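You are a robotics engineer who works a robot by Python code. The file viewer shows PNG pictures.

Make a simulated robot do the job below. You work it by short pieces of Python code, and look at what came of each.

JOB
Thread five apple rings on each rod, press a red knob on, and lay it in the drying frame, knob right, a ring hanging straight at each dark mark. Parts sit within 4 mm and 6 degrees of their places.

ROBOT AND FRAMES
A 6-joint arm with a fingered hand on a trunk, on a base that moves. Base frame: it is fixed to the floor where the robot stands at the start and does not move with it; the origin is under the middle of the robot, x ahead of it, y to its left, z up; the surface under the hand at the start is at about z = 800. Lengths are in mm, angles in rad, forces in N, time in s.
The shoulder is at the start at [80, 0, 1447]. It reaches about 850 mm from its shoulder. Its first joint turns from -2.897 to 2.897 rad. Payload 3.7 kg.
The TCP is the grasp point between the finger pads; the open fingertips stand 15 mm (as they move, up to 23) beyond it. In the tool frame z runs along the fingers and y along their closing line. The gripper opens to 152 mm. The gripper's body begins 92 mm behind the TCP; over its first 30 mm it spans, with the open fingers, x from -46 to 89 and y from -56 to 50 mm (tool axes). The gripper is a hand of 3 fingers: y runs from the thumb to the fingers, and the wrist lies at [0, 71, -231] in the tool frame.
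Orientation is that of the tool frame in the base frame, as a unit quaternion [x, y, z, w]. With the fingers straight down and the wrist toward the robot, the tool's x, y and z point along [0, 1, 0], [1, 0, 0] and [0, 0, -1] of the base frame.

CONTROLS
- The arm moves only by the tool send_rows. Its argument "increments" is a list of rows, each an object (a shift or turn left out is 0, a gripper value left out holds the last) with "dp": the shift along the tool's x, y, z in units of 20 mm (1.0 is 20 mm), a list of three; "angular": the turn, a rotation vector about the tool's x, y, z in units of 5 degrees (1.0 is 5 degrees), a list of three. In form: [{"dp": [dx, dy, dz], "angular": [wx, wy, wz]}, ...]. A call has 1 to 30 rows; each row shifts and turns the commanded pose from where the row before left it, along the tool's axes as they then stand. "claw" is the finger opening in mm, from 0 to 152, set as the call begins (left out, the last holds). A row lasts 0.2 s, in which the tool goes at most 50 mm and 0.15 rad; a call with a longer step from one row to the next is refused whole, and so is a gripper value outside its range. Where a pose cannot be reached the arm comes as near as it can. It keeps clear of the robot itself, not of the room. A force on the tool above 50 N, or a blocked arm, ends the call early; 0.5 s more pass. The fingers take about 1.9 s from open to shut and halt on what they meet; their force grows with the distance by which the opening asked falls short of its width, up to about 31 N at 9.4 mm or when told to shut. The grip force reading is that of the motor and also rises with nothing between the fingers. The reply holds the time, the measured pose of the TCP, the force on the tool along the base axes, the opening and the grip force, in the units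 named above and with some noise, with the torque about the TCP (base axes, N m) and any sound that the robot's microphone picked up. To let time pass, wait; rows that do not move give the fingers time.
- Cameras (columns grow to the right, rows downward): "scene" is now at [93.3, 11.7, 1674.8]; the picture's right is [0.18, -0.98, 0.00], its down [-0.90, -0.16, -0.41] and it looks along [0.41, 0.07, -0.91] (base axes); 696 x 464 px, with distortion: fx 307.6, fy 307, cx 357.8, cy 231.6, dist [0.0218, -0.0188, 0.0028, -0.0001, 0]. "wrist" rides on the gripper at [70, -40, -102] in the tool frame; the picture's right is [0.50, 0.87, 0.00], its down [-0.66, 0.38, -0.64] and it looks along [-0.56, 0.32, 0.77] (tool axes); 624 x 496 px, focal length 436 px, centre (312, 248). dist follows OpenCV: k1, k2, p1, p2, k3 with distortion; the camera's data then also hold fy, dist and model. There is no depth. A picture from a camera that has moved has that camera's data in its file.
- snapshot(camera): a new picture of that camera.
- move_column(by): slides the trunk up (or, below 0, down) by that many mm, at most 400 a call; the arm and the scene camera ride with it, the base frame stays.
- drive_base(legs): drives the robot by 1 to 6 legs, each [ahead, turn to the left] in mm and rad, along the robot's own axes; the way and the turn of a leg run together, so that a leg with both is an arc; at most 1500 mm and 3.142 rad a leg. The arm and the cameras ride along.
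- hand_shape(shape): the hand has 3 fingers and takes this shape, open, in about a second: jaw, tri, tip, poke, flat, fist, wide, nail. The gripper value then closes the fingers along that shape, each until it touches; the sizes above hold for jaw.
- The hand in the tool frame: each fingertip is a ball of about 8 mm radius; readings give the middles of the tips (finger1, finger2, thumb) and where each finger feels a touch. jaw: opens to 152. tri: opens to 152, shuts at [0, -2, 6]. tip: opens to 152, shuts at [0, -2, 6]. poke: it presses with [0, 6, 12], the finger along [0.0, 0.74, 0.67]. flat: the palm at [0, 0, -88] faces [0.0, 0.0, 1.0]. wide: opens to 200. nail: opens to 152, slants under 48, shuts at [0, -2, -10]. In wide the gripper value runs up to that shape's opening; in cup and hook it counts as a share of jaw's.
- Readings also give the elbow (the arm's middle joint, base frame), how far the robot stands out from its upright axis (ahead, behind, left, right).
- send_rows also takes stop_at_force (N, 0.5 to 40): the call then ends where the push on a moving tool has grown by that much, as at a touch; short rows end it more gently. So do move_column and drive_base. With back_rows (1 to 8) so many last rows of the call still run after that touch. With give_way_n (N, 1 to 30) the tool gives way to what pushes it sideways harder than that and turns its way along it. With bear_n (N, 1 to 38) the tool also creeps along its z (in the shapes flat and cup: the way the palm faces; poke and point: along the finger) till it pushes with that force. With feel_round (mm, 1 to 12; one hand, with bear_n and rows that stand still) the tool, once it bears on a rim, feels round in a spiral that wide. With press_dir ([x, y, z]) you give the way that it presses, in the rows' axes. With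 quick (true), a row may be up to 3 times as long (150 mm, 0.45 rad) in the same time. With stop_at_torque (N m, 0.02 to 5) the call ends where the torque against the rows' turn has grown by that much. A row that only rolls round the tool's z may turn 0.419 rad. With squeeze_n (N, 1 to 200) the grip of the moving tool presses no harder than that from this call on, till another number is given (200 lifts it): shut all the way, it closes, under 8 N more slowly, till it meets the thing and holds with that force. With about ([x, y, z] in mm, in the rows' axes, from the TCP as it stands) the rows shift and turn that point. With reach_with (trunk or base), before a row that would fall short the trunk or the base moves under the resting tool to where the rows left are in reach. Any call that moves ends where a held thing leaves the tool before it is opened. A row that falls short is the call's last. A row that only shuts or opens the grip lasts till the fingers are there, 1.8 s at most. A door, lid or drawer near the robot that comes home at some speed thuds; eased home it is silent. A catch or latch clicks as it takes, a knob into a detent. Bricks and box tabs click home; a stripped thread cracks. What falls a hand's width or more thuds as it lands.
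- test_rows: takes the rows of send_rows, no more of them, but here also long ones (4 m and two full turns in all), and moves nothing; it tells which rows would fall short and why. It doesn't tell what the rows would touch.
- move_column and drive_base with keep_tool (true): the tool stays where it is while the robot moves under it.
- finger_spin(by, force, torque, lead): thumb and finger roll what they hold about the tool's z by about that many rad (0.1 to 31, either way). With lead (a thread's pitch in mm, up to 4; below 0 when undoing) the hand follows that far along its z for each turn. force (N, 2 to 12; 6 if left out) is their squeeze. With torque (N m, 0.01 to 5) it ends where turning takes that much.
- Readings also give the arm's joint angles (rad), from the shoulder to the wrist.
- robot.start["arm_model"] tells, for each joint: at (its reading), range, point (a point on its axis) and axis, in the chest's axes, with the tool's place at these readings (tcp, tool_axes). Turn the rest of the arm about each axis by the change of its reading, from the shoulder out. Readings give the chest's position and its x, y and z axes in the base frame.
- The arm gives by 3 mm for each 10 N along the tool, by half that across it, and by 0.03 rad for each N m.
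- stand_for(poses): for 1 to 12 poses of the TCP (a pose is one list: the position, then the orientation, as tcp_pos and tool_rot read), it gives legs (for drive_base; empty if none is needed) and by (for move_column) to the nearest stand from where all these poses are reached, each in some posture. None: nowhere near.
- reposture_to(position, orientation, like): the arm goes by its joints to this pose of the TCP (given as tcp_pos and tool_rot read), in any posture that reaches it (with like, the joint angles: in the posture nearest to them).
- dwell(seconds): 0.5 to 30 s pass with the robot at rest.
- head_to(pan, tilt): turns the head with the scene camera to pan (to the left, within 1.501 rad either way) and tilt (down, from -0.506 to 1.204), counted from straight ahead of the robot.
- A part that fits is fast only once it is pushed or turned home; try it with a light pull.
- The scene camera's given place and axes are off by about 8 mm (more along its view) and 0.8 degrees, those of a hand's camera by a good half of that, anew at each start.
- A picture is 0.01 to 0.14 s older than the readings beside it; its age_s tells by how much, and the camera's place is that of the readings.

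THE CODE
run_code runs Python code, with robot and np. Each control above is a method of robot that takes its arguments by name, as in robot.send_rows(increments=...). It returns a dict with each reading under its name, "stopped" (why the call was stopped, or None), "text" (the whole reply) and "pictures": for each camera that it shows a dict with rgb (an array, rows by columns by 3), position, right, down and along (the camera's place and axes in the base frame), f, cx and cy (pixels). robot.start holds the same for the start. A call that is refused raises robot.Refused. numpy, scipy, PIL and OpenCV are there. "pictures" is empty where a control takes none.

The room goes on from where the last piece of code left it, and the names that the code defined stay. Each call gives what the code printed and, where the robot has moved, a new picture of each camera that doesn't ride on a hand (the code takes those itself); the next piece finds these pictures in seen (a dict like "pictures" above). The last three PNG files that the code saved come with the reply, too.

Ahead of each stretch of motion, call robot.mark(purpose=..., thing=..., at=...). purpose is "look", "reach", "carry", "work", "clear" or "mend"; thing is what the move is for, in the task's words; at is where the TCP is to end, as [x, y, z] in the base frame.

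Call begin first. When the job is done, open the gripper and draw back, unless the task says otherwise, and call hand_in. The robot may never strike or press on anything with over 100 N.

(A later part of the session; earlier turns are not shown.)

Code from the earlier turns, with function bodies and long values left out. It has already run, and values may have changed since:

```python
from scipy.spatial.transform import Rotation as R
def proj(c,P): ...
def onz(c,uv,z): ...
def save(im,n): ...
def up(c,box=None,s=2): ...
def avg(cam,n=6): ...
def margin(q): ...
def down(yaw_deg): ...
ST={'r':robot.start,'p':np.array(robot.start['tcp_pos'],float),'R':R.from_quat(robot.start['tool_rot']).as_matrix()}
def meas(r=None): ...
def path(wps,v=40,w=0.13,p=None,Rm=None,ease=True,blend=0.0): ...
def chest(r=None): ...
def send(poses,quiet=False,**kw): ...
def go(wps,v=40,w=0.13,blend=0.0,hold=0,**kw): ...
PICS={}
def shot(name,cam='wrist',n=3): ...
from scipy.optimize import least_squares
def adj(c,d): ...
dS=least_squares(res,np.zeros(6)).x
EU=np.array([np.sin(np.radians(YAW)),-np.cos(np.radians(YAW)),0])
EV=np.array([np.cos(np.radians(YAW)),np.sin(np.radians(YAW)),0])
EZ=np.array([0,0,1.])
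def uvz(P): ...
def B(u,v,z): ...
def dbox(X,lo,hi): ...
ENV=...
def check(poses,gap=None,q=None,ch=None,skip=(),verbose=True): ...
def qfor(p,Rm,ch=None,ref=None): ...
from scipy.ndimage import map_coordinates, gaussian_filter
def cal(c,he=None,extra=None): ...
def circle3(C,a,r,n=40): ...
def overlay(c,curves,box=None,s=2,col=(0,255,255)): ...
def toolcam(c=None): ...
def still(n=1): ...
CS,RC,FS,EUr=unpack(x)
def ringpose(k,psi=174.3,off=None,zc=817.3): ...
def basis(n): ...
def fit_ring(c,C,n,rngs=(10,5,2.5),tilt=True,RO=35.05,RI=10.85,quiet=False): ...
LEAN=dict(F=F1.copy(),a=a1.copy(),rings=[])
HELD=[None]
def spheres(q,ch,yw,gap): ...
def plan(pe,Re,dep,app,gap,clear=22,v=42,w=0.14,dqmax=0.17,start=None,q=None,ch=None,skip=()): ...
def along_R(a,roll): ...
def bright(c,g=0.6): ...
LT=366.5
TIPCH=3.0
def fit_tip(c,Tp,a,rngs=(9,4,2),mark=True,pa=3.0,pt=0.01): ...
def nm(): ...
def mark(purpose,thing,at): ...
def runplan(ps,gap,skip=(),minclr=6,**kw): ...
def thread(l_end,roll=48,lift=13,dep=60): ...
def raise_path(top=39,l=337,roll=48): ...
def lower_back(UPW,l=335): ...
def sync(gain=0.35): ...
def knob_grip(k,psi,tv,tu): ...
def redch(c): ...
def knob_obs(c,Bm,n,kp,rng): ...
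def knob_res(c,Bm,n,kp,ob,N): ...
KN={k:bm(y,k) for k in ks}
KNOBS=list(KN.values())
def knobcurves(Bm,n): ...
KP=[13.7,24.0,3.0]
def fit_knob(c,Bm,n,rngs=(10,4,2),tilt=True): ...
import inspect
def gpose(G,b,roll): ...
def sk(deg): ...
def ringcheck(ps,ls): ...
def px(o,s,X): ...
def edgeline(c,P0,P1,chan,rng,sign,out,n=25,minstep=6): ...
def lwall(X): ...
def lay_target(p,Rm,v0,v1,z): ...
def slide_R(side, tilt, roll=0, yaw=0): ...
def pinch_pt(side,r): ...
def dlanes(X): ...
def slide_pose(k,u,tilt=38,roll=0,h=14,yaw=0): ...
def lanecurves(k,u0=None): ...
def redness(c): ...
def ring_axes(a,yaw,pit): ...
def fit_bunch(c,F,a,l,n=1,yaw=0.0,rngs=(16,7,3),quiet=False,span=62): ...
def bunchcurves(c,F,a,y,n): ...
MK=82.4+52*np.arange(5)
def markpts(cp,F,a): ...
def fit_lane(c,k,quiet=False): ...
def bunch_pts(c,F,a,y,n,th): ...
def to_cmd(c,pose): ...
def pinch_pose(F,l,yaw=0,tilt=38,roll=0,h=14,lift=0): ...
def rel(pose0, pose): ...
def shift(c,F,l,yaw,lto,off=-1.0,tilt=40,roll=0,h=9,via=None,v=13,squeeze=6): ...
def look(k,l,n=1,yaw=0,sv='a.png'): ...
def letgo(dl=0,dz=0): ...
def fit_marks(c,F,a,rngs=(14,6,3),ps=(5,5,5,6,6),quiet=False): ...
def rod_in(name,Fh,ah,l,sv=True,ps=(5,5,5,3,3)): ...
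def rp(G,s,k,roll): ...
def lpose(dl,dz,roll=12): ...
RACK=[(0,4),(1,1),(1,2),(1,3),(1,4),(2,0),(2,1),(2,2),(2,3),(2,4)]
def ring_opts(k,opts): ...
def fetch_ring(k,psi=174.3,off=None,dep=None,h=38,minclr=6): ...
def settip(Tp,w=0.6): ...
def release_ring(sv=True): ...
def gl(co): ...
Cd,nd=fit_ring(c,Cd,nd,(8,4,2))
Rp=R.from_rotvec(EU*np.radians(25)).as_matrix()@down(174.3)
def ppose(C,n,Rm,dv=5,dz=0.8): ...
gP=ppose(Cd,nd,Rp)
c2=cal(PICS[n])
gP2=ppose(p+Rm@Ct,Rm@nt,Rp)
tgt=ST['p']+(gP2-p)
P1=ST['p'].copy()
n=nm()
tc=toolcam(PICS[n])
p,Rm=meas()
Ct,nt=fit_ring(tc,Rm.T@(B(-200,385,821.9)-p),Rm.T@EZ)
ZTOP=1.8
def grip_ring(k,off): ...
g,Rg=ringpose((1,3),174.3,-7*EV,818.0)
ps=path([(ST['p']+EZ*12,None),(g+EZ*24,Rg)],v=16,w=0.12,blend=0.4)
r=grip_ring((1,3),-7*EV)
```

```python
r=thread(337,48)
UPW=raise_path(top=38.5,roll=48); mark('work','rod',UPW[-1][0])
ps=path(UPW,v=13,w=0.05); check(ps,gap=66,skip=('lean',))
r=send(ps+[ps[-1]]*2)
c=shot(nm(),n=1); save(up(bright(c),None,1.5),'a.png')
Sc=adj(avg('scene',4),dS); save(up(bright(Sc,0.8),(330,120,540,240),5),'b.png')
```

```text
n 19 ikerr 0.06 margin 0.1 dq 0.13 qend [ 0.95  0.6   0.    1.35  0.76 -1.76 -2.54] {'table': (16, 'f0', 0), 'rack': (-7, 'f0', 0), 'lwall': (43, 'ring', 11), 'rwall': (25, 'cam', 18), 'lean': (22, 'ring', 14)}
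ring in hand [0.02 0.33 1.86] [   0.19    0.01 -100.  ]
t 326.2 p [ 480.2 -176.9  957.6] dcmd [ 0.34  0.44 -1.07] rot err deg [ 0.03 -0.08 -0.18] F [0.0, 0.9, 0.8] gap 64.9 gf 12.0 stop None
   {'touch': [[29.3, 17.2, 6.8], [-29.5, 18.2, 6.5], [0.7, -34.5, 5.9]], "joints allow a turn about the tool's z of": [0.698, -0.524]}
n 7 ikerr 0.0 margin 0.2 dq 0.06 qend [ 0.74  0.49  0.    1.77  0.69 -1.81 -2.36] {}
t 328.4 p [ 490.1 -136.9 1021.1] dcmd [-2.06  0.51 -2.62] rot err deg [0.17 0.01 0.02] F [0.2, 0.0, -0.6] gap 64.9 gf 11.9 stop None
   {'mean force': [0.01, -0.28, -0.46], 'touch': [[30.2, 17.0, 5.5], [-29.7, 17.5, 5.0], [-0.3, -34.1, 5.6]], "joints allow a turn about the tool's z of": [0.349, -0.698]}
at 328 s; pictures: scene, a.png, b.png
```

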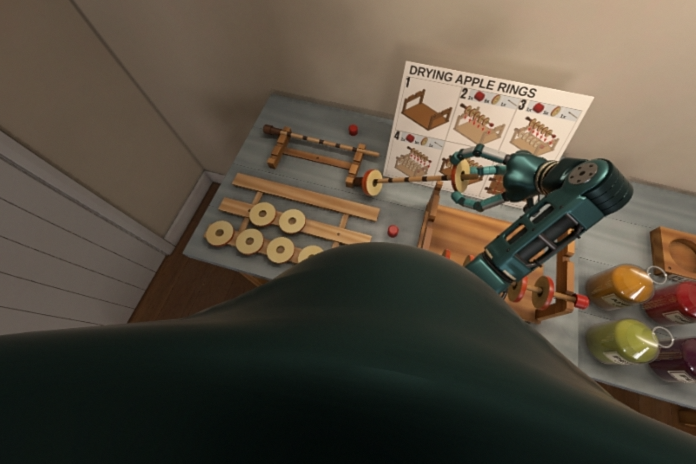

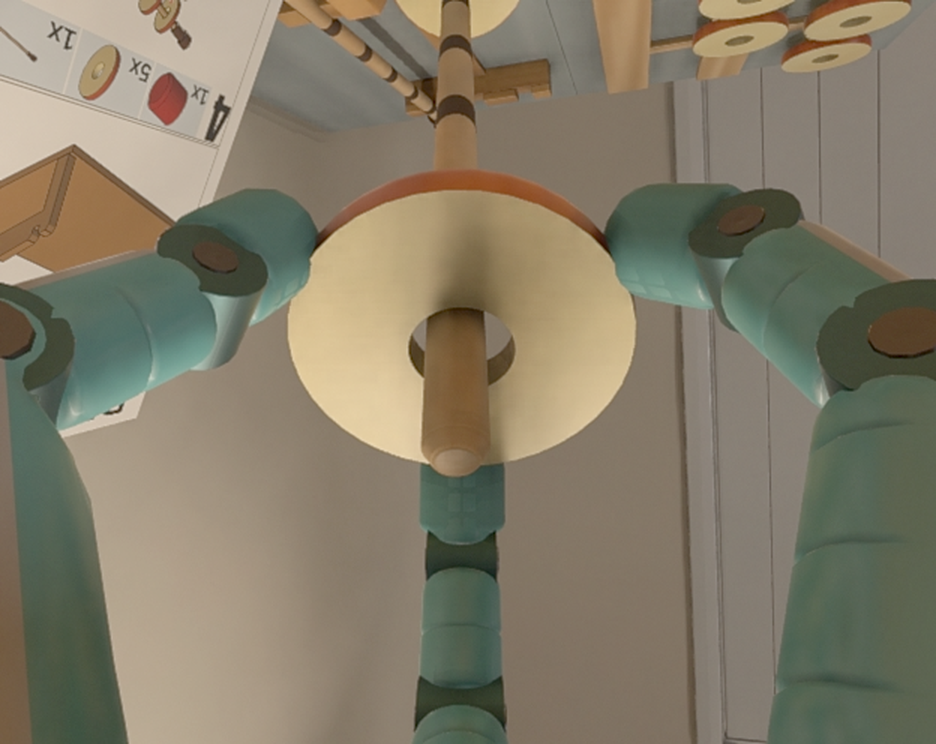

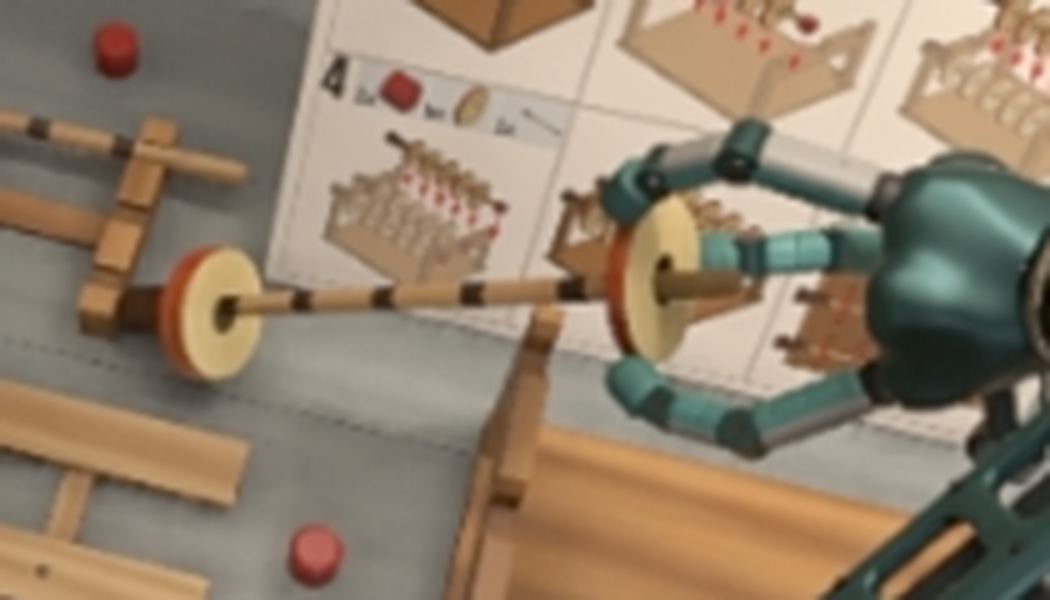

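```python
r=lower_back(UPW)
release_ring(); LEAN['rings']=[59,68,268]
Sc=adj(avg('scene',4),dS); save(up(bright(Sc,0.8),(330,120,540,240),5),'b.png')
```

```text
t 330.3 p [ 480.8 -176.6  956.7] dcmd [ 0.55 -1.34 -1.7 ] rot err deg [-0.09 -0.16 -0.29] F [-0.5, 0.3, 2.3] gap 64.9 gf 11.6 stop None
   {'touch': [[30.8, 17.0, 5.9], [-30.2, 18.5, 5.3], [-0.3, -35.0, 5.7]], "joints allow a turn about the tool's z of": [0.698, -0.524]}
tip fit n [0, 13, 9] y [ 3.12 -1.42 -0.71 -2.06  0.18] sd [1.16 0.22 0.88 0.59 1.01] med 0.36
tip [155.89 490.68 976.75] moved [2.74 0.91 1.97]
at 333 s; pictures: scene, a.png, b.png
```

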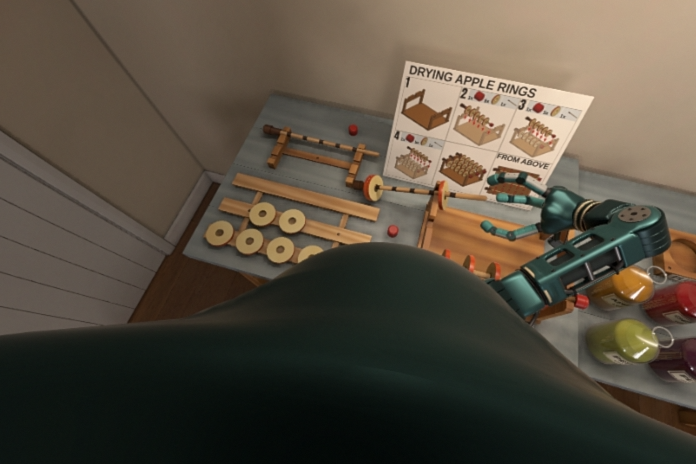

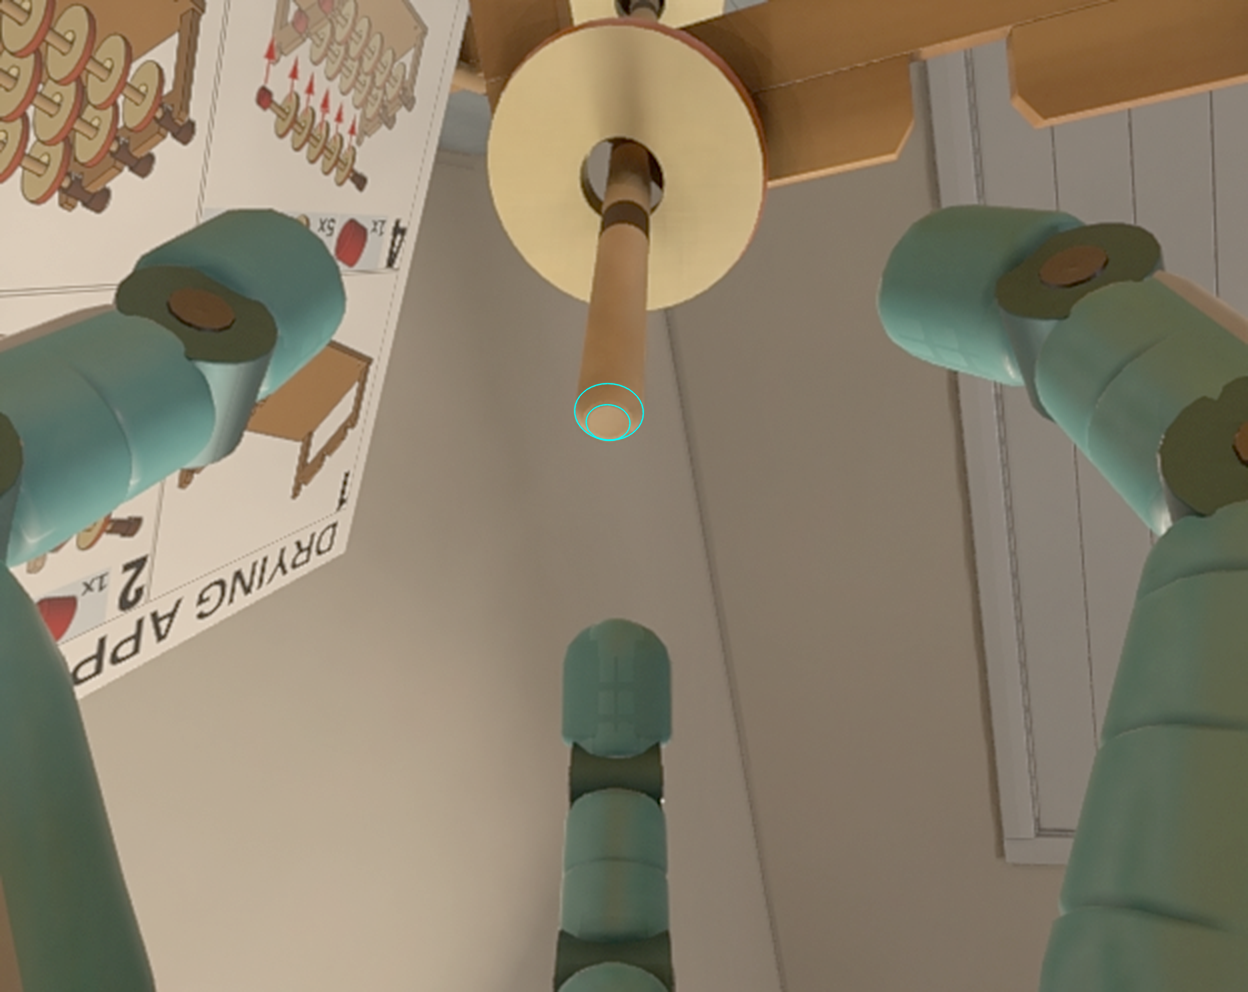

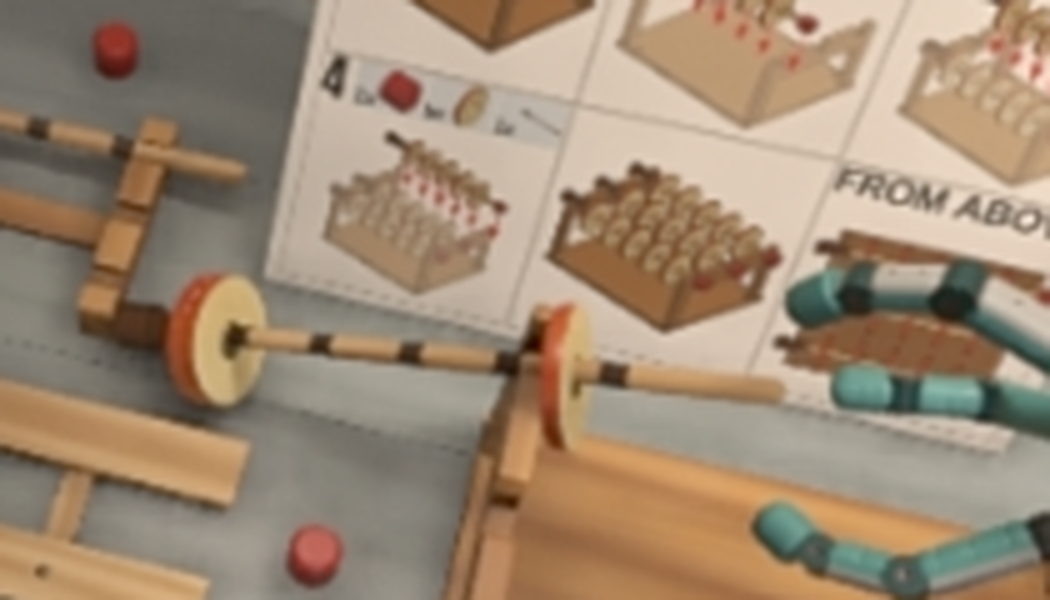

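```python
Sc=adj(avg('scene',12),dS)
F,a=LEAN['F'],LEAN['a']
sup=[np.array([B(-172,540,799.3),B(-172,682,799.3)]),np.array([B(-172,540,835),B(-172,560,835),B(-190,560,835),B(-190,540,835),B(-172,540,835)])]
save(overlay(bright(Sc,0.7),[F+a*l for l in MK]+[F+a*LT,circle3(F+a*2,a,13),circle3(F+a*26,a,13)]+sup,(340,165,420,210),14),'a.png')
ch_=gaussian_filter(Sc['rgb'][...,0].astype(float),0.5)
for l in MK[1:3]:
    uv=proj(Sc,F+a*l)[0]; yy,xx=np.mgrid[-5:5.01:0.25,-3:3.01:0.25]; val=map_coordinates(ch_,[uv[1]+yy,uv[0]+xx],order=1); wt=np.maximum(np.percentile(val,25)-val,0)
    o=uv+[(xx*wt).sum()/wt.sum(),(yy*wt).sum()/wt.sum()]; print(l,uvz(onz(Sc,o,(F+a*l)[2])[0]-(F+a*l)))
```

```text
134.4 [-1.9  -9.32  0.  ]
186.4 [-1.99 -8.03  0.  ]
at 333 s; pictures: a.png
```

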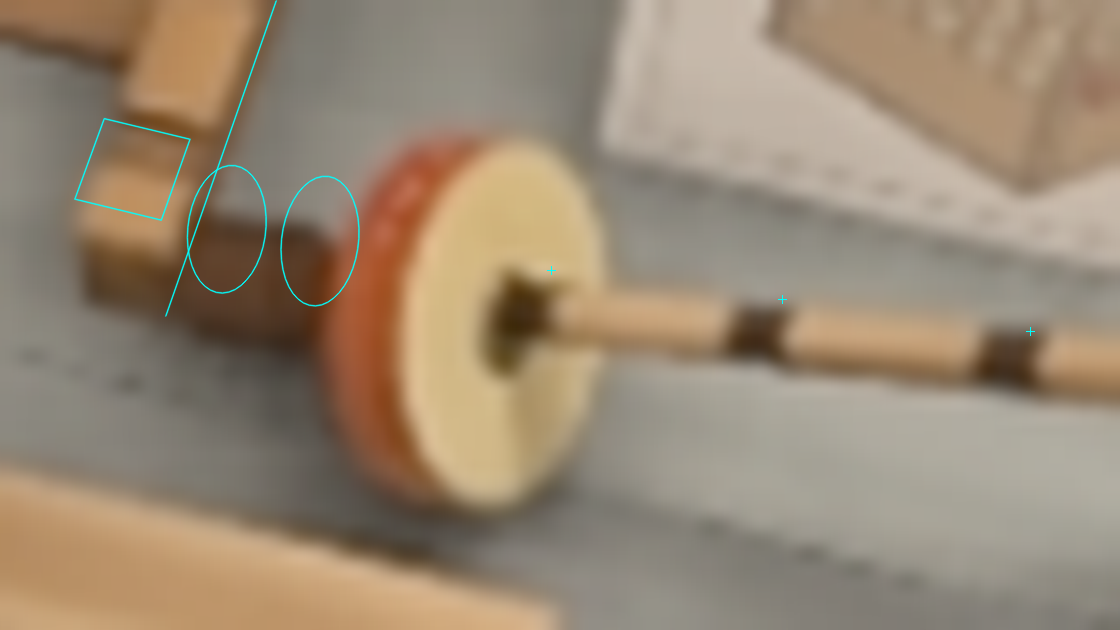

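```python
FOOT=B(-166.5,547.5,810.8); settip(B(155.2,490.7,976.2),1.0); print(uvz(LEAN['F']),uvz(LEAN['a']))
src=inspect.getsource(grip_ring).replace("d=Ct-want\n","d=Ct-want-[0,0,0.7]\n"); exec(src)
r=fetch_ring((1,2))
r=thread(340,48)
release_ring(); LEAN['rings']=[59,68,268,277]
```

```text
[-166.8   547.55  810.65] [ 0.88 -0.16  0.45]
n 15 ikerr 0.03 margin 0.12 dq 0.14 qend [-0.8   0.24  0.    1.79 -0.53 -1.55 -2.37] {'rack': (25, 'f0', 14), 'lwall': (26, 'f2', 3), 'rwall': (44, 'cam', 0), 'lean': (20, 'f2', 3)}
ring seen [-292.73  384.57  821.92] off [-1.11 -0.03  0.01]
down, error [ 0.46 -0.84 -1.65]
held [-0.03  0.    1.74] [  -0.25    0.18 -100.  ] 64.8 11.7 [[29.9, 16.4, 6.7], [-30.4, 18.3, 5.9], [0.3, -34.6, 5.2]] [0.06, 0.11, 0.36]
n 20 ikerr 0.05 margin 0.13 dq 0.14 qend [ 0.94  0.63  0.    1.31  0.77 -1.77 -2.57] {'table': (15, 'f0', 0), 'rack': (-7, 'f0', 0), 'rwall': (23, 'cam', 19), 'lean': (21, 'ring', 15)}
ring in hand [-0.14 -0.18  1.87] [   0.05    0.12 -100.  ]
t 345.7 p [ 478.7 -180.6  962.8] dcmd [0.02 1.05 1.23] rot err deg [0.03 0.02 0.05] F [0.4, 0.2, -1.1] gap 65.0 gf 12.0 stop None
   {'touch': [[30.1, 16.9, 6.2], [-30.6, 18.2, 6.4], [0.0, -34.6, 5.9]], "joints allow a turn about the tool's z of": [0.698, -0.524]}
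tip fit n [0, 10, 9] y [-0.47  0.37 -0.45 -0.6   0.06] sd [1.2  0.17 0.9  0.66 0.99] med 0.3
tip [154.52 490.48 976.41] moved [-0.68 -0.22  0.21]
at 348 s; pictures: scene, a.png
```

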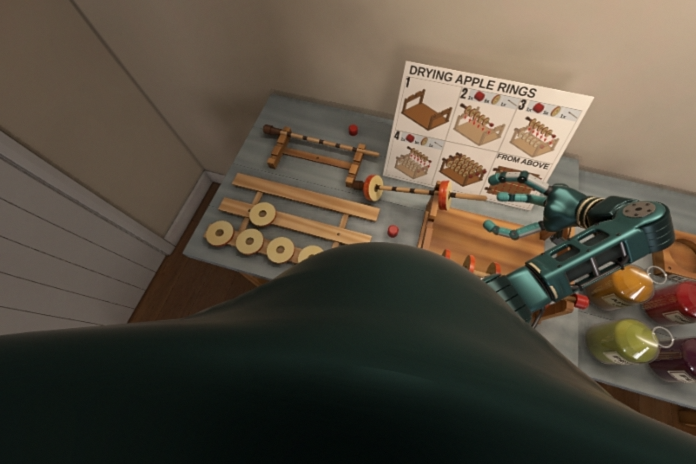

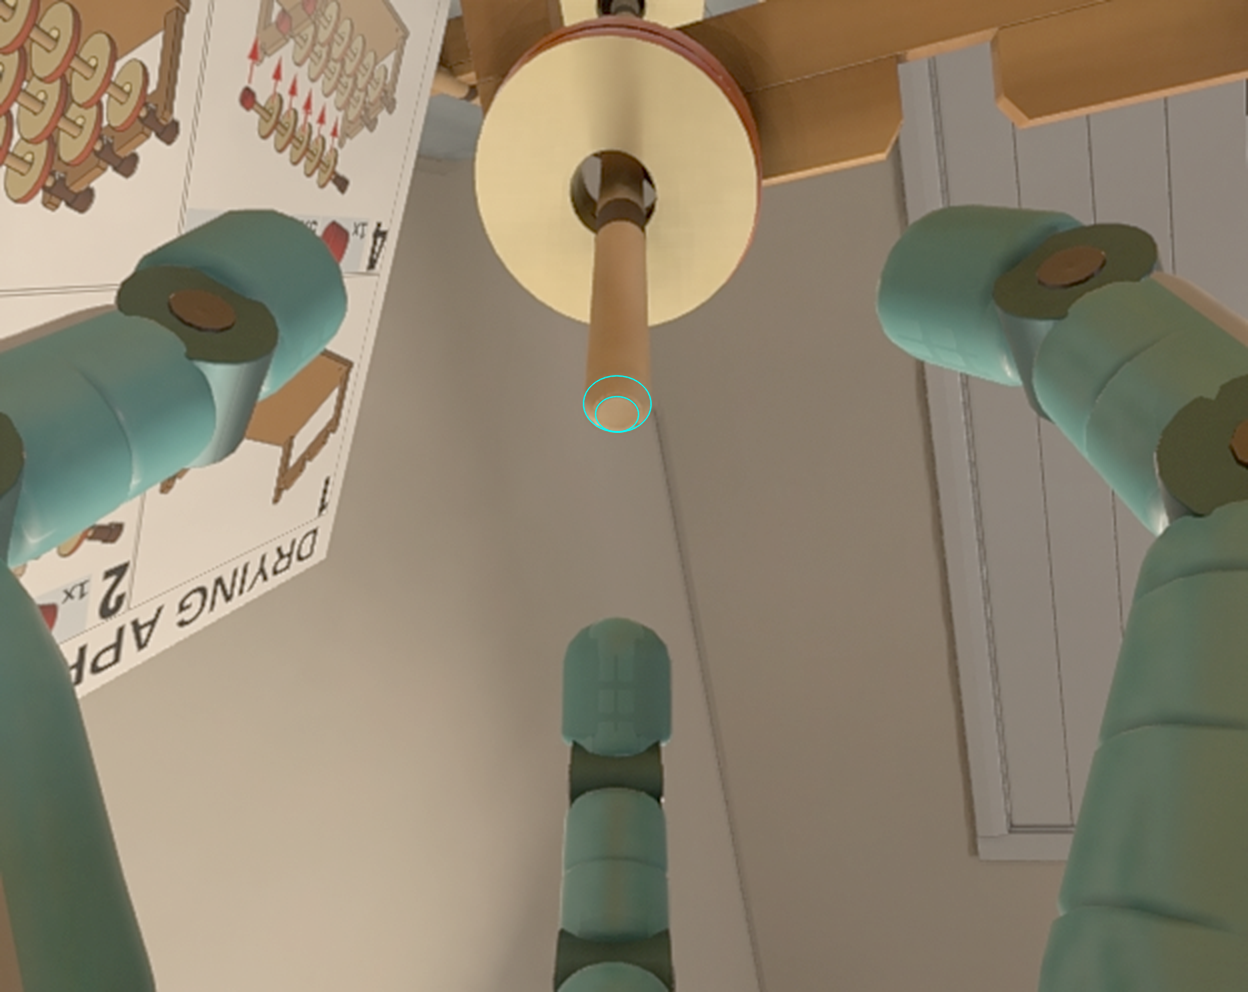

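```python
exec(src.replace("[0,0,0.7]","[0,0,1.8]"))
r=fetch_ring((1,1))
r=thread(340,48)
release_ring(); LEAN['rings']=[59,68,268,277,286]
print(uvz(KN['near']))
for psi,tv,tu in ((174,0,0),(160,0,0),(150,0,10),(165,5,10),(174,0,12),(130,0,10),(114,0,10),(145,0,15)):
    g,Rg=knob_grip('near',psi,tv,tu); out=[]
    for dz in (0,30):
        q=qfor(g+EZ*dz,Rg); n_,X,rr=spheres(q,*chest(),46)
        out.append((round(margin(q),2),{k:(round((ENV[k](X)-rr).min()),n_[(ENV[k](X)-rr).argmin()]) for k in ('lanes','lwall','lean','rack')}))
    print(psi,tv,tu,out)
```

```text
n 17 ikerr 0.03 margin 0.14 dq 0.13 qend [-0.92  0.44  0.    1.48 -0.58 -1.51 -2.21] {'rack': (25, 'f0', 16), 'lwall': (30, 'f2', 3), 'rwall': (42, 'cam', 0), 'lean': (18, 'f0', 3)}
ring seen [-378.64  382.35  820.86] off [-0.95 -2.52 -1.06]
down, error [-0.02 -0.71 -0.01]
held [ 0.12 -0.08  1.02] [  -0.03   -0.7  -100.  ] 65.6 11.7 [[29.7, 16.5, 5.8], [-29.9, 18.0, 4.9], [-0.1, -34.9, 6.2]] [0.12, 0.11, -0.18]
n 22 ikerr 0.03 margin 0.1 dq 0.13 qend [ 0.94  0.63  0.    1.31  0.77 -1.77 -2.57] {'table': (15, 'f2', 0), 'rack': (-8, 'f2', 0), 'rwall': (24, 'cam', 21), 'lean': (24, 'ring', 18)}
ring in hand [-0.09 -0.27  1.15] [  0.14  -1.04 -99.99]
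t 361.5 p [ 478.5 -181.5  960.8] dcmd [-0.08 -0.31 -0.97] rot err deg [-0.04  0.07 -0.07] F [0.6, 0.6, -0.5] gap 65.5 gf 12.0 stop None
   {'touch': [[29.8, 17.0, 5.1], [-29.9, 17.4, 4.5], [-0.1, -35.5, 6.1]], "joints allow a turn about the tool's z of": [0.698, -0.524]}
tip fit n [0, 8, 9] y [-0.85 -0.33 -0.04 -0.08  0.08] sd [1.28 0.18 0.94 0.69 0.99] med 0.31
tip [154.1  491.03 975.96] moved [-0.7   0.46 -0.37]
[-25.57 433.64 799.08]
174 0 0 [(np.float64(-0.07), {'lanes': (45, 'body'), 'lwall': (-23, 'cam'), 'lean': (-16, 'cam'), 'rack': (4, 'f1')}), (np.float64(-0.08), {'lanes': (47, 'f0'), 'lwall': (-4, 'cam'), 'lean': (-12, 'cam'), 'rack': (22, 'f1')})]
160 0 0 [(np.float64(0.23), {'lanes': (43, 'body'), 'lwall': (-31, 'cam'), 'lean': (-7, 'cam'), 'rack': (1, 'f1')}), (np.float64(0.2), {'lanes': (38, 'f0'), 'lwall': (-4, 'cam'), 'lean': (0, 'cam'), 'rack': (19, 'f1')})]
150 0 10 [(np.float64(0.48), {'lanes': (48, 'f0'), 'lwall': (-12, 'cam'), 'lean': (13, 'cam'), 'rack': (-7, 'f1')}), (np.float64(0.42), {'lanes': (38, 'f0'), 'lwall': (11, 'cam'), 'lean': (14, 'f2'), 'rack': (15, 'f1')})]
165 5 10 [(np.float64(0.24), {'lanes': (45, 'body'), 'lwall': (-7, 'cam'), 'lean': (8, 'cam'), 'rack': (-4, 'f1')}), (np.float64(0.19), {'lanes': (38, 'f0'), 'lwall': (14, 'cam'), 'lean': (18, 'f2'), 'rack': (16, 'f1')})]
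174 0 12 [(np.float64(0.02), {'lanes': (55, 'body'), 'lwall': (2, 'cam'), 'lean': (4, 'cam'), 'rack': (-2, 'f1')}), (np.float64(-0.02), {'lanes': (48, 'f0'), 'lwall': (18, 'cam'), 'lean': (10, 'cam'), 'rack': (18, 'f1')})]
130 0 10 [(np.float64(0.47), {'lanes': (41, 'cam'), 'lwall': (-9, 'cam'), 'lean': (29, 'f2'), 'rack': (-6, 'f1')}), (np.float64(0.39), {'lanes': (42, 'f0'), 'lwall': (12, 'cam'), 'lean': (23, 'f2'), 'rack': (16, 'f1')})]
114 0 10 [(np.float64(0.32), {'lanes': (20, 'cam'), 'lwall': (0, 'cam'), 'lean': (34, 'f1'), 'rack': (-1, 'f1')}), (np.float64(0.25), {'lanes': (32, 'cam'), 'lwall': (15, 'cam'), 'lean': (34, 'f2'), 'rack': (19, 'f1')})]
145 0 15 [(np.float64(0.59), {'lanes': (52, 'f0'), 'lwall': (0, 'cam'), 'lean': (22, 'f2'), 'rack': (-8, 'f1')}), (np.float64(0.5), {'lanes': (39, 'f0'), 'lwall': (20, 'cam'), 'lean': (17, 'f2'), 'rack': (13, 'f1')})]
at 364 s; pictures: scene, a.png
```

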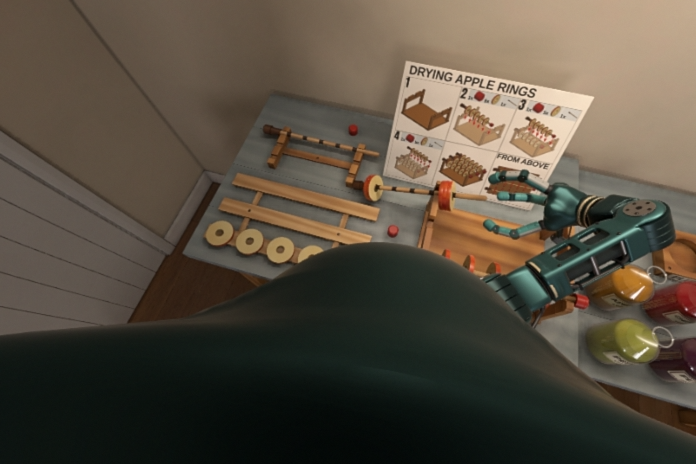

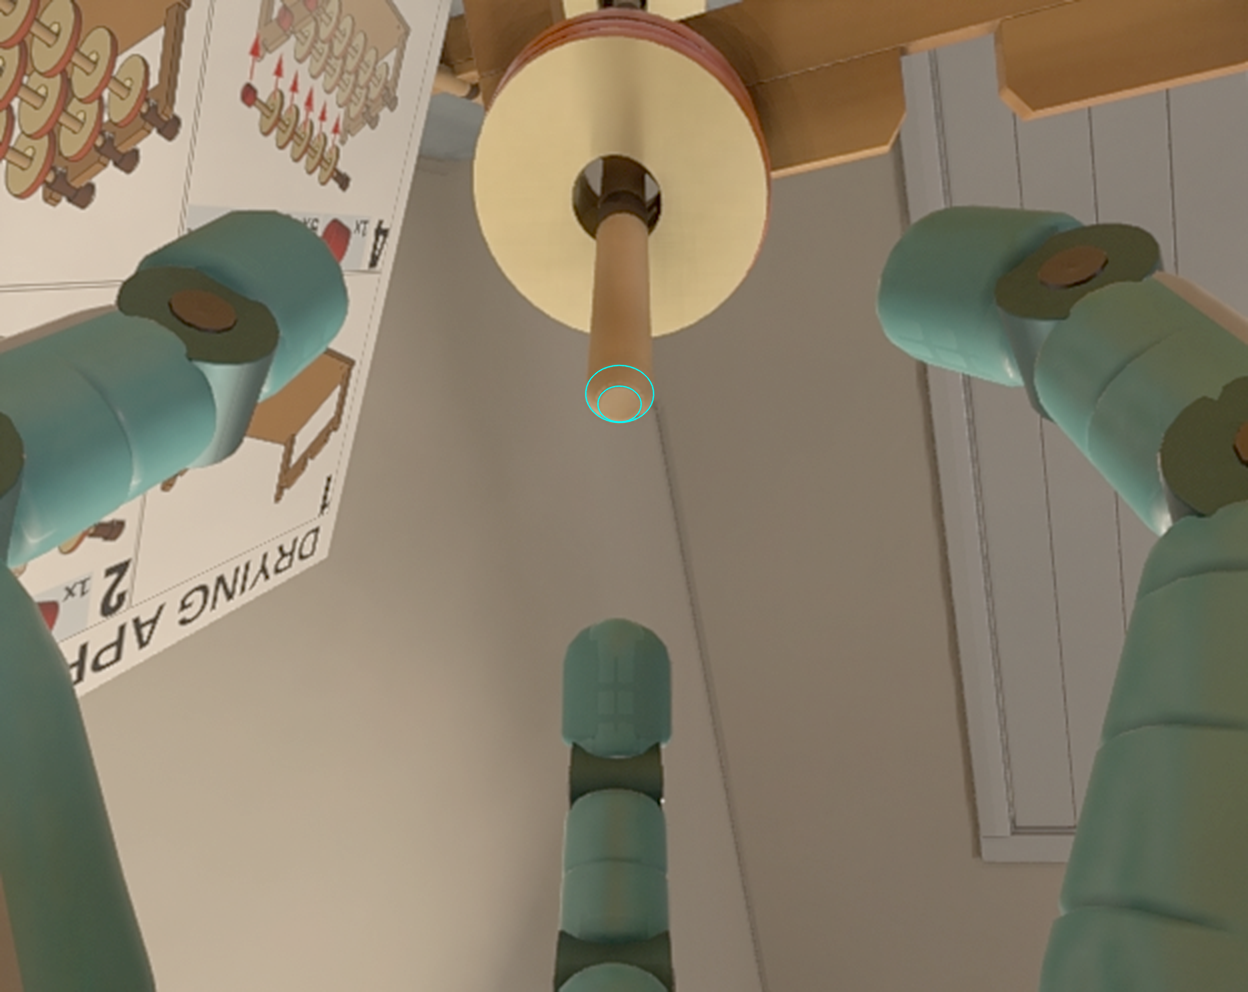

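```python
def drack(X):
    d=np.min([dbox(X,(-505,v-20,795),(-76,v+20,813.5)) for v in (471.3,385.3,299.3)]+[dbox(X,(u-9,279,795),(u+9,491,807)) for u in (-163,-420)],0)
    for k in RACK:
        C=uvz(RC[k]); rad=np.hypot(X[:,0]-C[0],X[:,1]-C[1])-35; ax=np.abs(X[:,2]-817.6)-4.3
        d=np.minimum(d,np.hypot(np.maximum(ax,0),np.maximum(rad,0))+np.minimum(np.maximum(ax,rad),0))
    return d
ENV['rack']=drack
res_=[]
c0,yw=chest()
for psi in range(60,181,10):
    for tv in (-5,0,5,10,15):
        for tu in (0,5,10,15,20):
            if np.hypot(tv,tu)>21: continue
            g,Rg=knob_grip('near',psi,tv,tu); g=g+EZ*1.2; q=qfor(g,Rg)
            if q is None or margin(q)<0.06: continue
            n_,X,rr=spheres(q,c0,yw,42)
            dd={k:round(float((ENV[k](X)-rr).min()),1) for k in ('lanes','lwall','lean','rack','table')}
            res_.append((min(dd['lanes'],dd['lwall'],dd['lean'],dd['rack']+8),psi,tv,tu,round(margin(q),2),dd))
res_.sort(key=lambda x:-x[0])
for lim in (8,11.5,16,21):
    print(lim); [print('  ',x) for x in [x for x in res_ if np.hypot(x[2],x[3])<=lim][:4]]
```

```text
8
   (2.1, 90, -5, 0, np.float64(0.07), {'lanes': 4.5, 'lwall': 2.1, 'lean': 24.4, 'rack': 19.1, 'table': 2.2})
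   (1.5, 100, -5, 5, np.float64(0.15), {'lanes': 14.4, 'lwall': 1.5, 'lean': 26.2, 'rack': 11.9, 'table': 0.7})
   (1.2, 100, 0, 5, np.float64(0.19), {'lanes': 3.3, 'lwall': 1.2, 'lean': 35.3, 'rack': 13.4, 'table': 2.5})
   (-3.1, 90, 0, 5, np.float64(0.09), {'lanes': -3.1, 'lwall': 7.9, 'lean': 30.5, 'rack': 18.2, 'table': 2.8})
11.5
   (12.5, 100, -5, 10, np.float64(0.14), {'lanes': 17.2, 'lwall': 12.5, 'lean': 29.6, 'rack': 9.3, 'table': -1.1})
   (6.1, 100, 0, 10, np.float64(0.18), {'lanes': 6.1, 'lwall': 11.8, 'lean': 33.3, 'rack': 10.6, 'table': 0.7})
   (3.5, 110, -5, 10, np.float64(0.23), {'lanes': 26.4, 'lwall': 3.5, 'lean': 29.1, 'rack': 5.2, 'table': -1.3})
   (2.8, 90, 0, 10, np.float64(0.08), {'lanes': 2.8, 'lwall': 12.9, 'lean': 31.4, 'rack': 15.8, 'table': 1.4})
16
   (15.2, 100, -5, 15, np.float64(0.13), {'lanes': 21.9, 'lwall': 19.9, 'lean': 26.1, 'rack': 7.2, 'table': -2.8})
   (12.5, 100, -5, 10, np.float64(0.14), {'lanes': 17.2, 'lwall': 12.5, 'lean': 29.6, 'rack': 9.3, 'table': -1.1})
   (11.6, 110, 0, 15, np.float64(0.26), {'lanes': 18.1, 'lwall': 13.9, 'lean': 30.6, 'rack': 3.6, 'table': -1.9})
   (11.3, 100, 0, 15, np.float64(0.16), {'lanes': 11.3, 'lwall': 20.1, 'lean': 29.2, 'rack': 8.1, 'table': -1.1})
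21
   (15.2, 100, -5, 15, np.float64(0.13), {'lanes': 21.9, 'lwall': 19.9, 'lean': 26.1, 'rack': 7.2, 'table': -2.8})
   (15.1, 160, 0, 20, np.float64(0.35), {'lanes': 54.4, 'lwall': 15.1, 'lean': 19.4, 'rack': 7.3, 'table': -5.2})
   (14.1, 160, -5, 20, np.float64(0.3), {'lanes': 58.2, 'lwall': 14.1, 'lean': 14.7, 'rack': 8.4, 'table': -4.6})
   (14.0, 100, 0, 20, np.float64(0.15), {'lanes': 18.1, 'lwall': 25.7, 'lean': 25.7, 'rack': 6.0, 'table': -2.8})
at 364 s; pictures: none, as the robot has not moved
```

```python
g,Rg=knob_grip('near',104,-3,12); g=g+EZ*2.5
for dz in (0,28): check([(g-Rg[:,2]*dz,Rg)],gap=40,q=qfor(g-Rg[:,2]*dz,Rg),skip=('knobs',))
mark('reach','red knob',g)
pre=g-Rg[:,2]*28
ps=plan(pre,Rg,LEAN['a']*25+EZ*50,-Rg[:,2]*60,64,clear=18)
r=runplan(ps,64,claw=41); sync()
n=nm(); shot(n,n=3); tc=toolcam(PICS[n]); p,Rm=meas()
Kt,nk=fit_knob(tc,Rm.T@(KN['near']-p),Rm.T@EZ,tilt=False); print(Kt,nk,uvz(p+Rm@Kt))
save(overlay(bright(tc),knobcurves(Kt,nk)),'a.png')
```

```text
n 1 ikerr 0.0 margin 0.18 dq 0 qend [-0.27  0.21  0.    1.6  -0.91 -1.82 -1.83] {'table': (0, 'f1', 0), 'rack': (8, 'f1', 0), 'lwall': (13, 'cam', 0), 'lean': (30, 'f1', 0), 'lanes': (18, 'cam', 0)}
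n 1 ikerr 0.0 margin 0.12 dq 0 qend [-0.28  0.23  0.    1.67 -0.94 -1.89 -1.9 ] {'table': (28, 'f1', 0), 'rack': (24, 'f1', 0), 'lwall': (24, 'f2', 0), 'lean': (38, 'f1', 0), 'lanes': (34, 'cam', 0)}
n 16 ikerr 0.04 margin 0.09 dq 0.17 qend [-0.28  0.23  0.    1.67 -0.94 -1.89 -1.9 ] {'table': (25, 'f1', 15), 'rack': (16, 'f1', 15), 'lwall': (20, 'f2', 15), 'rwall': (37, 'cam', 0), 'lean': (17, 'f0', 2), 'knobs': (26, 'f1', 15), 'lanes': (34, 'cam', 15)}
t 367.5 p [436.3 -11.6 846.3] dcmd [-0.19 -0.83 -0.79] rot err deg [-0.03 -0.38  0.25] F [0.8, -0.1, 0.4] gap 39.9 gf 0.1 stop None
   {"joints allow a turn about the tool's z of": [0.175, -1.047]}
knob fit n 66 y [ 0.2  -0.02  0.91  0.    0.  ] sd [0.12 0.05 0.27 0.02 0.02] med 0.4
[-1.43  3.12 46.65] [ 0.11 -0.18 -0.98] [-25.44 433.48 799.99]
at 367 s; pictures: scene, a.png
```

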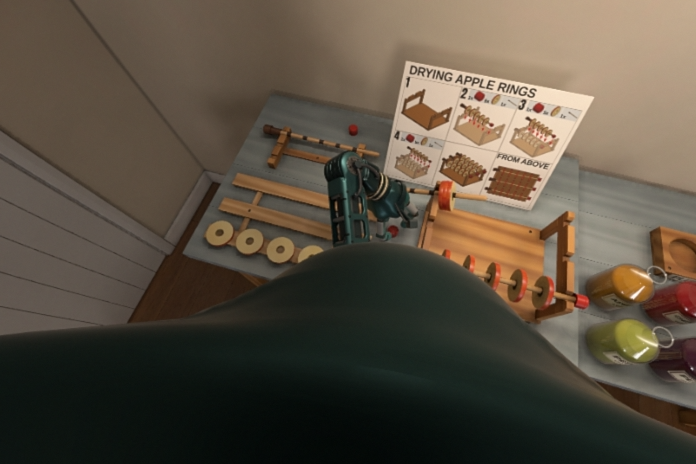

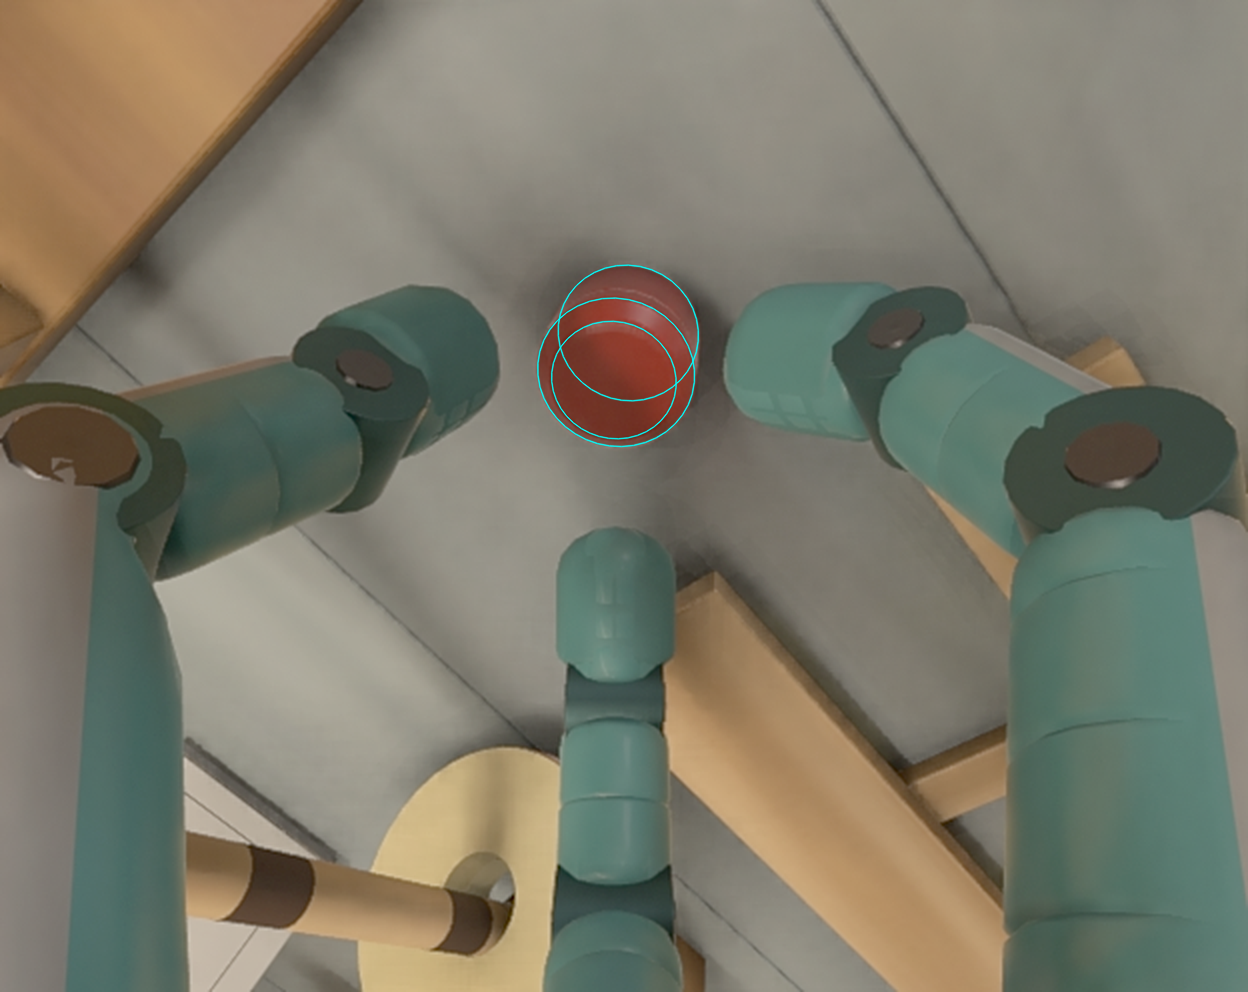

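```python
d=Kt+nk*15.5-np.array([0,0,6.]); print(d)
P1=ST['p'].copy(); tgt=P1+ST['R']@d
ps=path([(tgt,None)],v=12); check(ps,gap=40,skip=('knobs',))
r=send(ps); assert not r['stopped']
r=send(still(5),claw=10,squeeze_n=22)
n=nm(); shot(n,n=2); tc=toolcam(PICS[n]); Kh,nh=fit_knob(tc,Kt-d,nk); print(Kh,nh)
assert 23<r['finger_gap']<28 and all(r['touch'])
HELD[0]='knob'; KNOBS[:]=[KN['far']]
F,a=LEAN['F'],LEAN['a']; mark('carry','red knob',F+a*(LT+10))
r=send(path([(P1,None)],v=14))
n=nm(); shot(n,n=2); tc=toolcam(PICS[n]); Kh,nh=fit_knob(tc,Kh,nh); Kh,nh=fit_knob(tc,Kh,nh); print(Kh,nh)
save(overlay(bright(tc),knobcurves(Kh,nh),box=(200,120,420,320),s=5),'a.png')
```

```text
[ 0.32  0.33 25.51]
n 4 ikerr 0.04 margin 0.13 dq 0.02 qend [-0.27  0.21  0.    1.61 -0.92 -1.83 -1.83] {'table': (2, 'f1', 3), 'rack': (9, 'f1', 3), 'lwall': (14, 'cam', 3), 'lean': (31, 'f1', 3), 'lanes': (18, 'cam', 3)}
t 368.8 p [433.8 -14.4 821.6] dcmd [-0.45  1.57 -0.28] rot err deg [-0.02 -0.28  0.18] F [-0.5, -0.5, -0.4] gap 39.9 gf 0.1 stop None
   {"joints allow a turn about the tool's z of": [0.175, -1.222]}
t 370.5 p [433.9 -14.3 821.6] dcmd [-0.35  1.67 -0.28] rot err deg [-0.02 -0.28  0.18] F [-0.7, 0.0, -0.2] gap 25.4 gf 22.3 stop None
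   {'mean force': [0.11, 0.08, 0.1], 'touch': [[11.8, 7.5, 4.1], [-12.3, 7.3, 6.7], [0.1, -13.4, 3.7]], "joints allow a turn about the tool's z of": [0.175, -1.222]}
knob fit n 28 y [-0.26 -1.07  0.46 -0.87 -0.19] sd [0.68 0.07 1.11 0.63 0.14] med 0.45
[-0.77  3.26 20.67] [ 0.05 -0.14 -0.99]
t 371.6 p [435.   -9.8 846.8] dcmd [-1.43  1.26 -0.01] rot err deg [-0.02 -0.28  0.18] F [0.0, 0.4, -0.7] gap 25.4 gf 22.6 stop None
   {'touch': [[11.6, 6.9, 3.9], [-11.6, 7.1, 5.5], [0.3, -12.9, 3.6]], "joints allow a turn about the tool's z of": [0.175, -1.047]}
knob fit n 32 y [-0.37  0.06 -0.28 -0.46 -0.06] sd [0.34 0.06 0.47 0.35 0.12] med 0.36
knob fit n 32 y [0.32 0.06 0.53 0.19 0.01] sd [0.46 0.05 0.55 0.44 0.08] med 0.31
[-0.63  3.   20.44] [ 0.03 -0.12 -0.99]
at 372 s; pictures: scene, a.png
```

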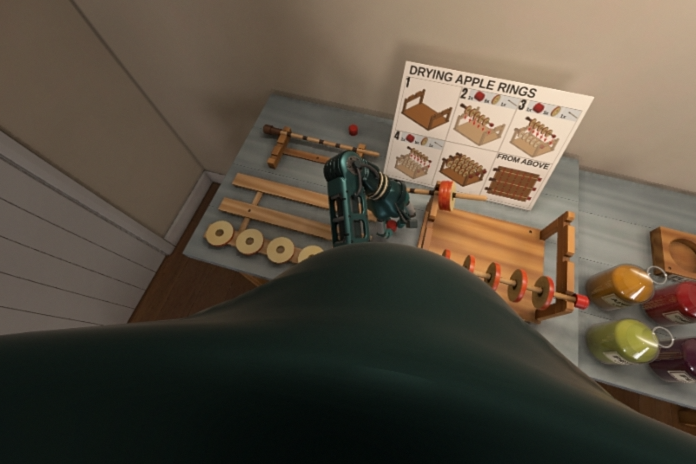

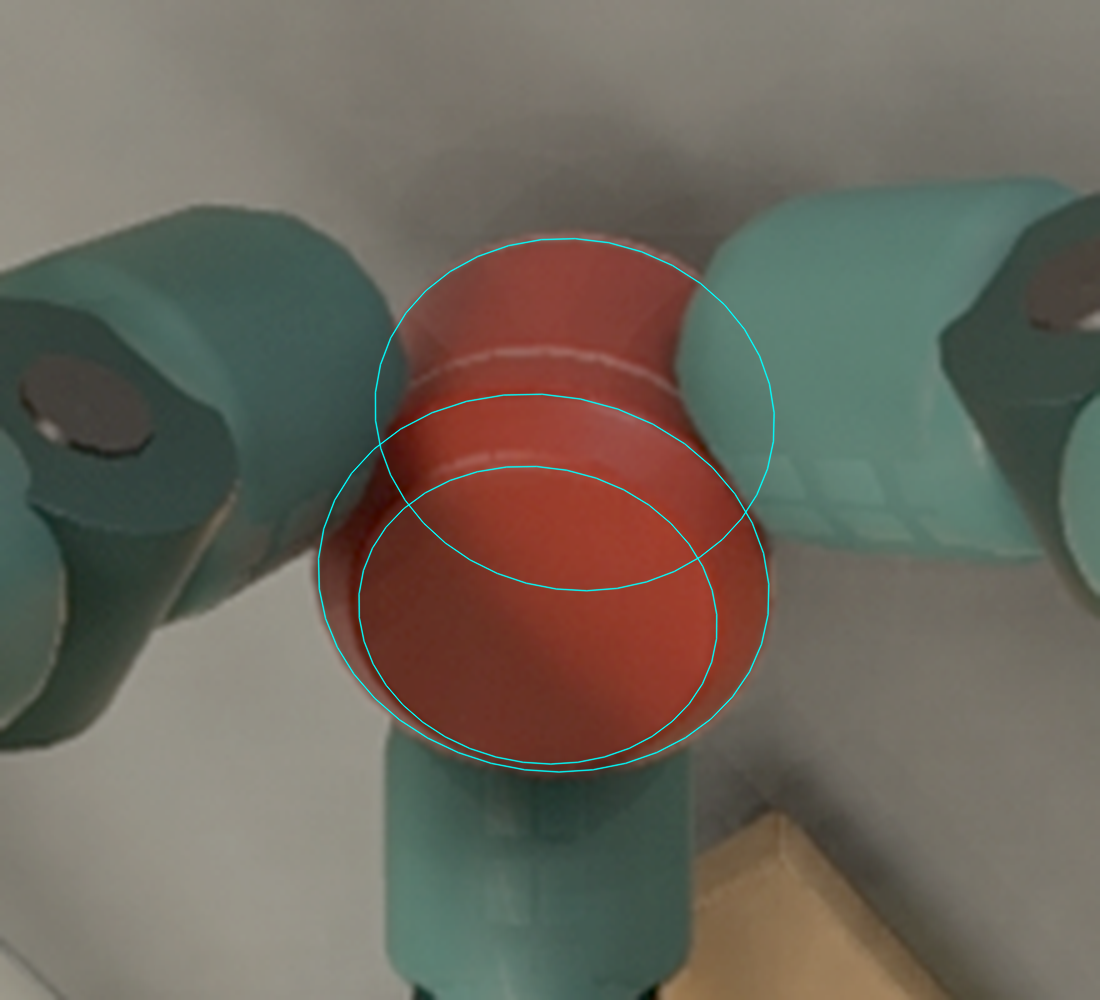

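```python
def fit_knob2(c,Bm,n,ctr,rngs=(6,3,2)):
    redch(c); e1,e2=basis(n); y=np.zeros(5)
    def un(y):
        nn=n+(y[3]*e1+y[4]*e2)/12; nn/=np.linalg.norm(nn); return Bm+n*12+y[0]*e1+y[1]*e2+y[2]*n-nn*12,nn
    def axp_(y):
        b,nn=un(y); return (b+nn*(4.5-b[2])/nn[2])[:2]
    for rng in rngs:
        ob,N=knob_obs(c,*un(y),KP,rng)
        s=least_squares(lambda y:np.r_[knob_res(c,*un(y),KP,ob,N),y[:3]/6,y[3:]/3,(axp_(y)-ctr)/0.25],y,loss='soft_l1'); y=s.x
    b,nn=un(y); print('knob',b,nn,'axis at tips',axp_(y),'med',np.median(np.abs(s.fun)).round(2)); return b,nn
Kh,nh=fit_knob2(tc,Kh,nh,np.array([0.7,0.2]))
def knob_R(a,nh,roll):
    Rt=along_R(a,roll); z=np.array([0,0,-1.]); w_=np.cross(nh,z); w_*=np.arcsin(np.linalg.norm(w_))/max(np.linalg.norm(w_),1e-9)
    return Rt@R.from_rotvec(w_).as_matrix()
Rt=knob_R(a,nh,48); print((Rt@nh)@a)
pe=F+a*(LT+44)-Rt@Kh
ps=plan(pe,Rt,-Rg[:,2]*70,a*50,25,v=42,w=0.14,clear=20)
r=runplan(ps,25); sync()
n=nm(); shot(n,n=3); tc=toolcam(PICS[n]); p,Rm=meas()
Kh,nh=fit_knob2(tc,Kh,nh,np.array([0.7,0.2]))
Tprior=Rm.T@(F+a*LT-p)
Tt,at=fit_tip(tc,Tprior,Rm.T@a,mark=False); print('tip in tool',Tt,at,'prior',Tprior,'on knob axis',Kh-nh*44)
save(overlay(bright(tc),knobcurves(Kh,nh)+[circle3(Tt-at*TIPCH,at,5.9),circle3(Tt,at,3.7),circle3(Tt-at*60,at,5.9)],box=(170,40,470,320),s=4),'a.png')
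```

```text
knob [-0.41  2.86 19.67] [ 0.06 -0.14 -0.99] axis at tips [0.59 0.7 ] med 0.23
1.0000000000000002
n 15 ikerr 0.05 margin 0.09 dq 0.16 qend [ 0.96  0.64  0.    1.44  0.67 -1.8  -2.55] {'table': (40, 'knob', 0), 'rack': (38, 'f1', 0), 'lwall': (32, 'f2', 0), 'rwall': (43, 'cam', 14), 'lean': (20, 'f2', 2)}
t 375.0 p [ 457.5 -256.9 1003.5] dcmd [-0.85  0.19 -2.05] rot err deg [ 0.12 -0.1  -0.16] F [0.1, -0.1, -0.8] gap 24.9 gf 22.2 stop None
   {'touch': [[12.6, 7.4, 4.4], [-12.4, 6.6, 5.5], [0.0, -13.1, 3.6]], "joints allow a turn about the tool's z of": [0.524, -0.524]}
knob [-0.29  2.61 19.41] [ 0.06 -0.13 -0.99] axis at tips [0.63 0.65] med 0.39
tip fit n [0, 1, 6] y [0.68 0.58 0.31 0.02 0.52] sd [2.97 1.39 0.2  1.   0.55] med 0.43
tip in tool [-4.44  8.92 61.5 ] [ 0.06 -0.15 -0.99] prior [-4.89  9.53 62.07] on knob axis [-2.97  8.34 62.95]
at 375 s; pictures: scene, a.png
```

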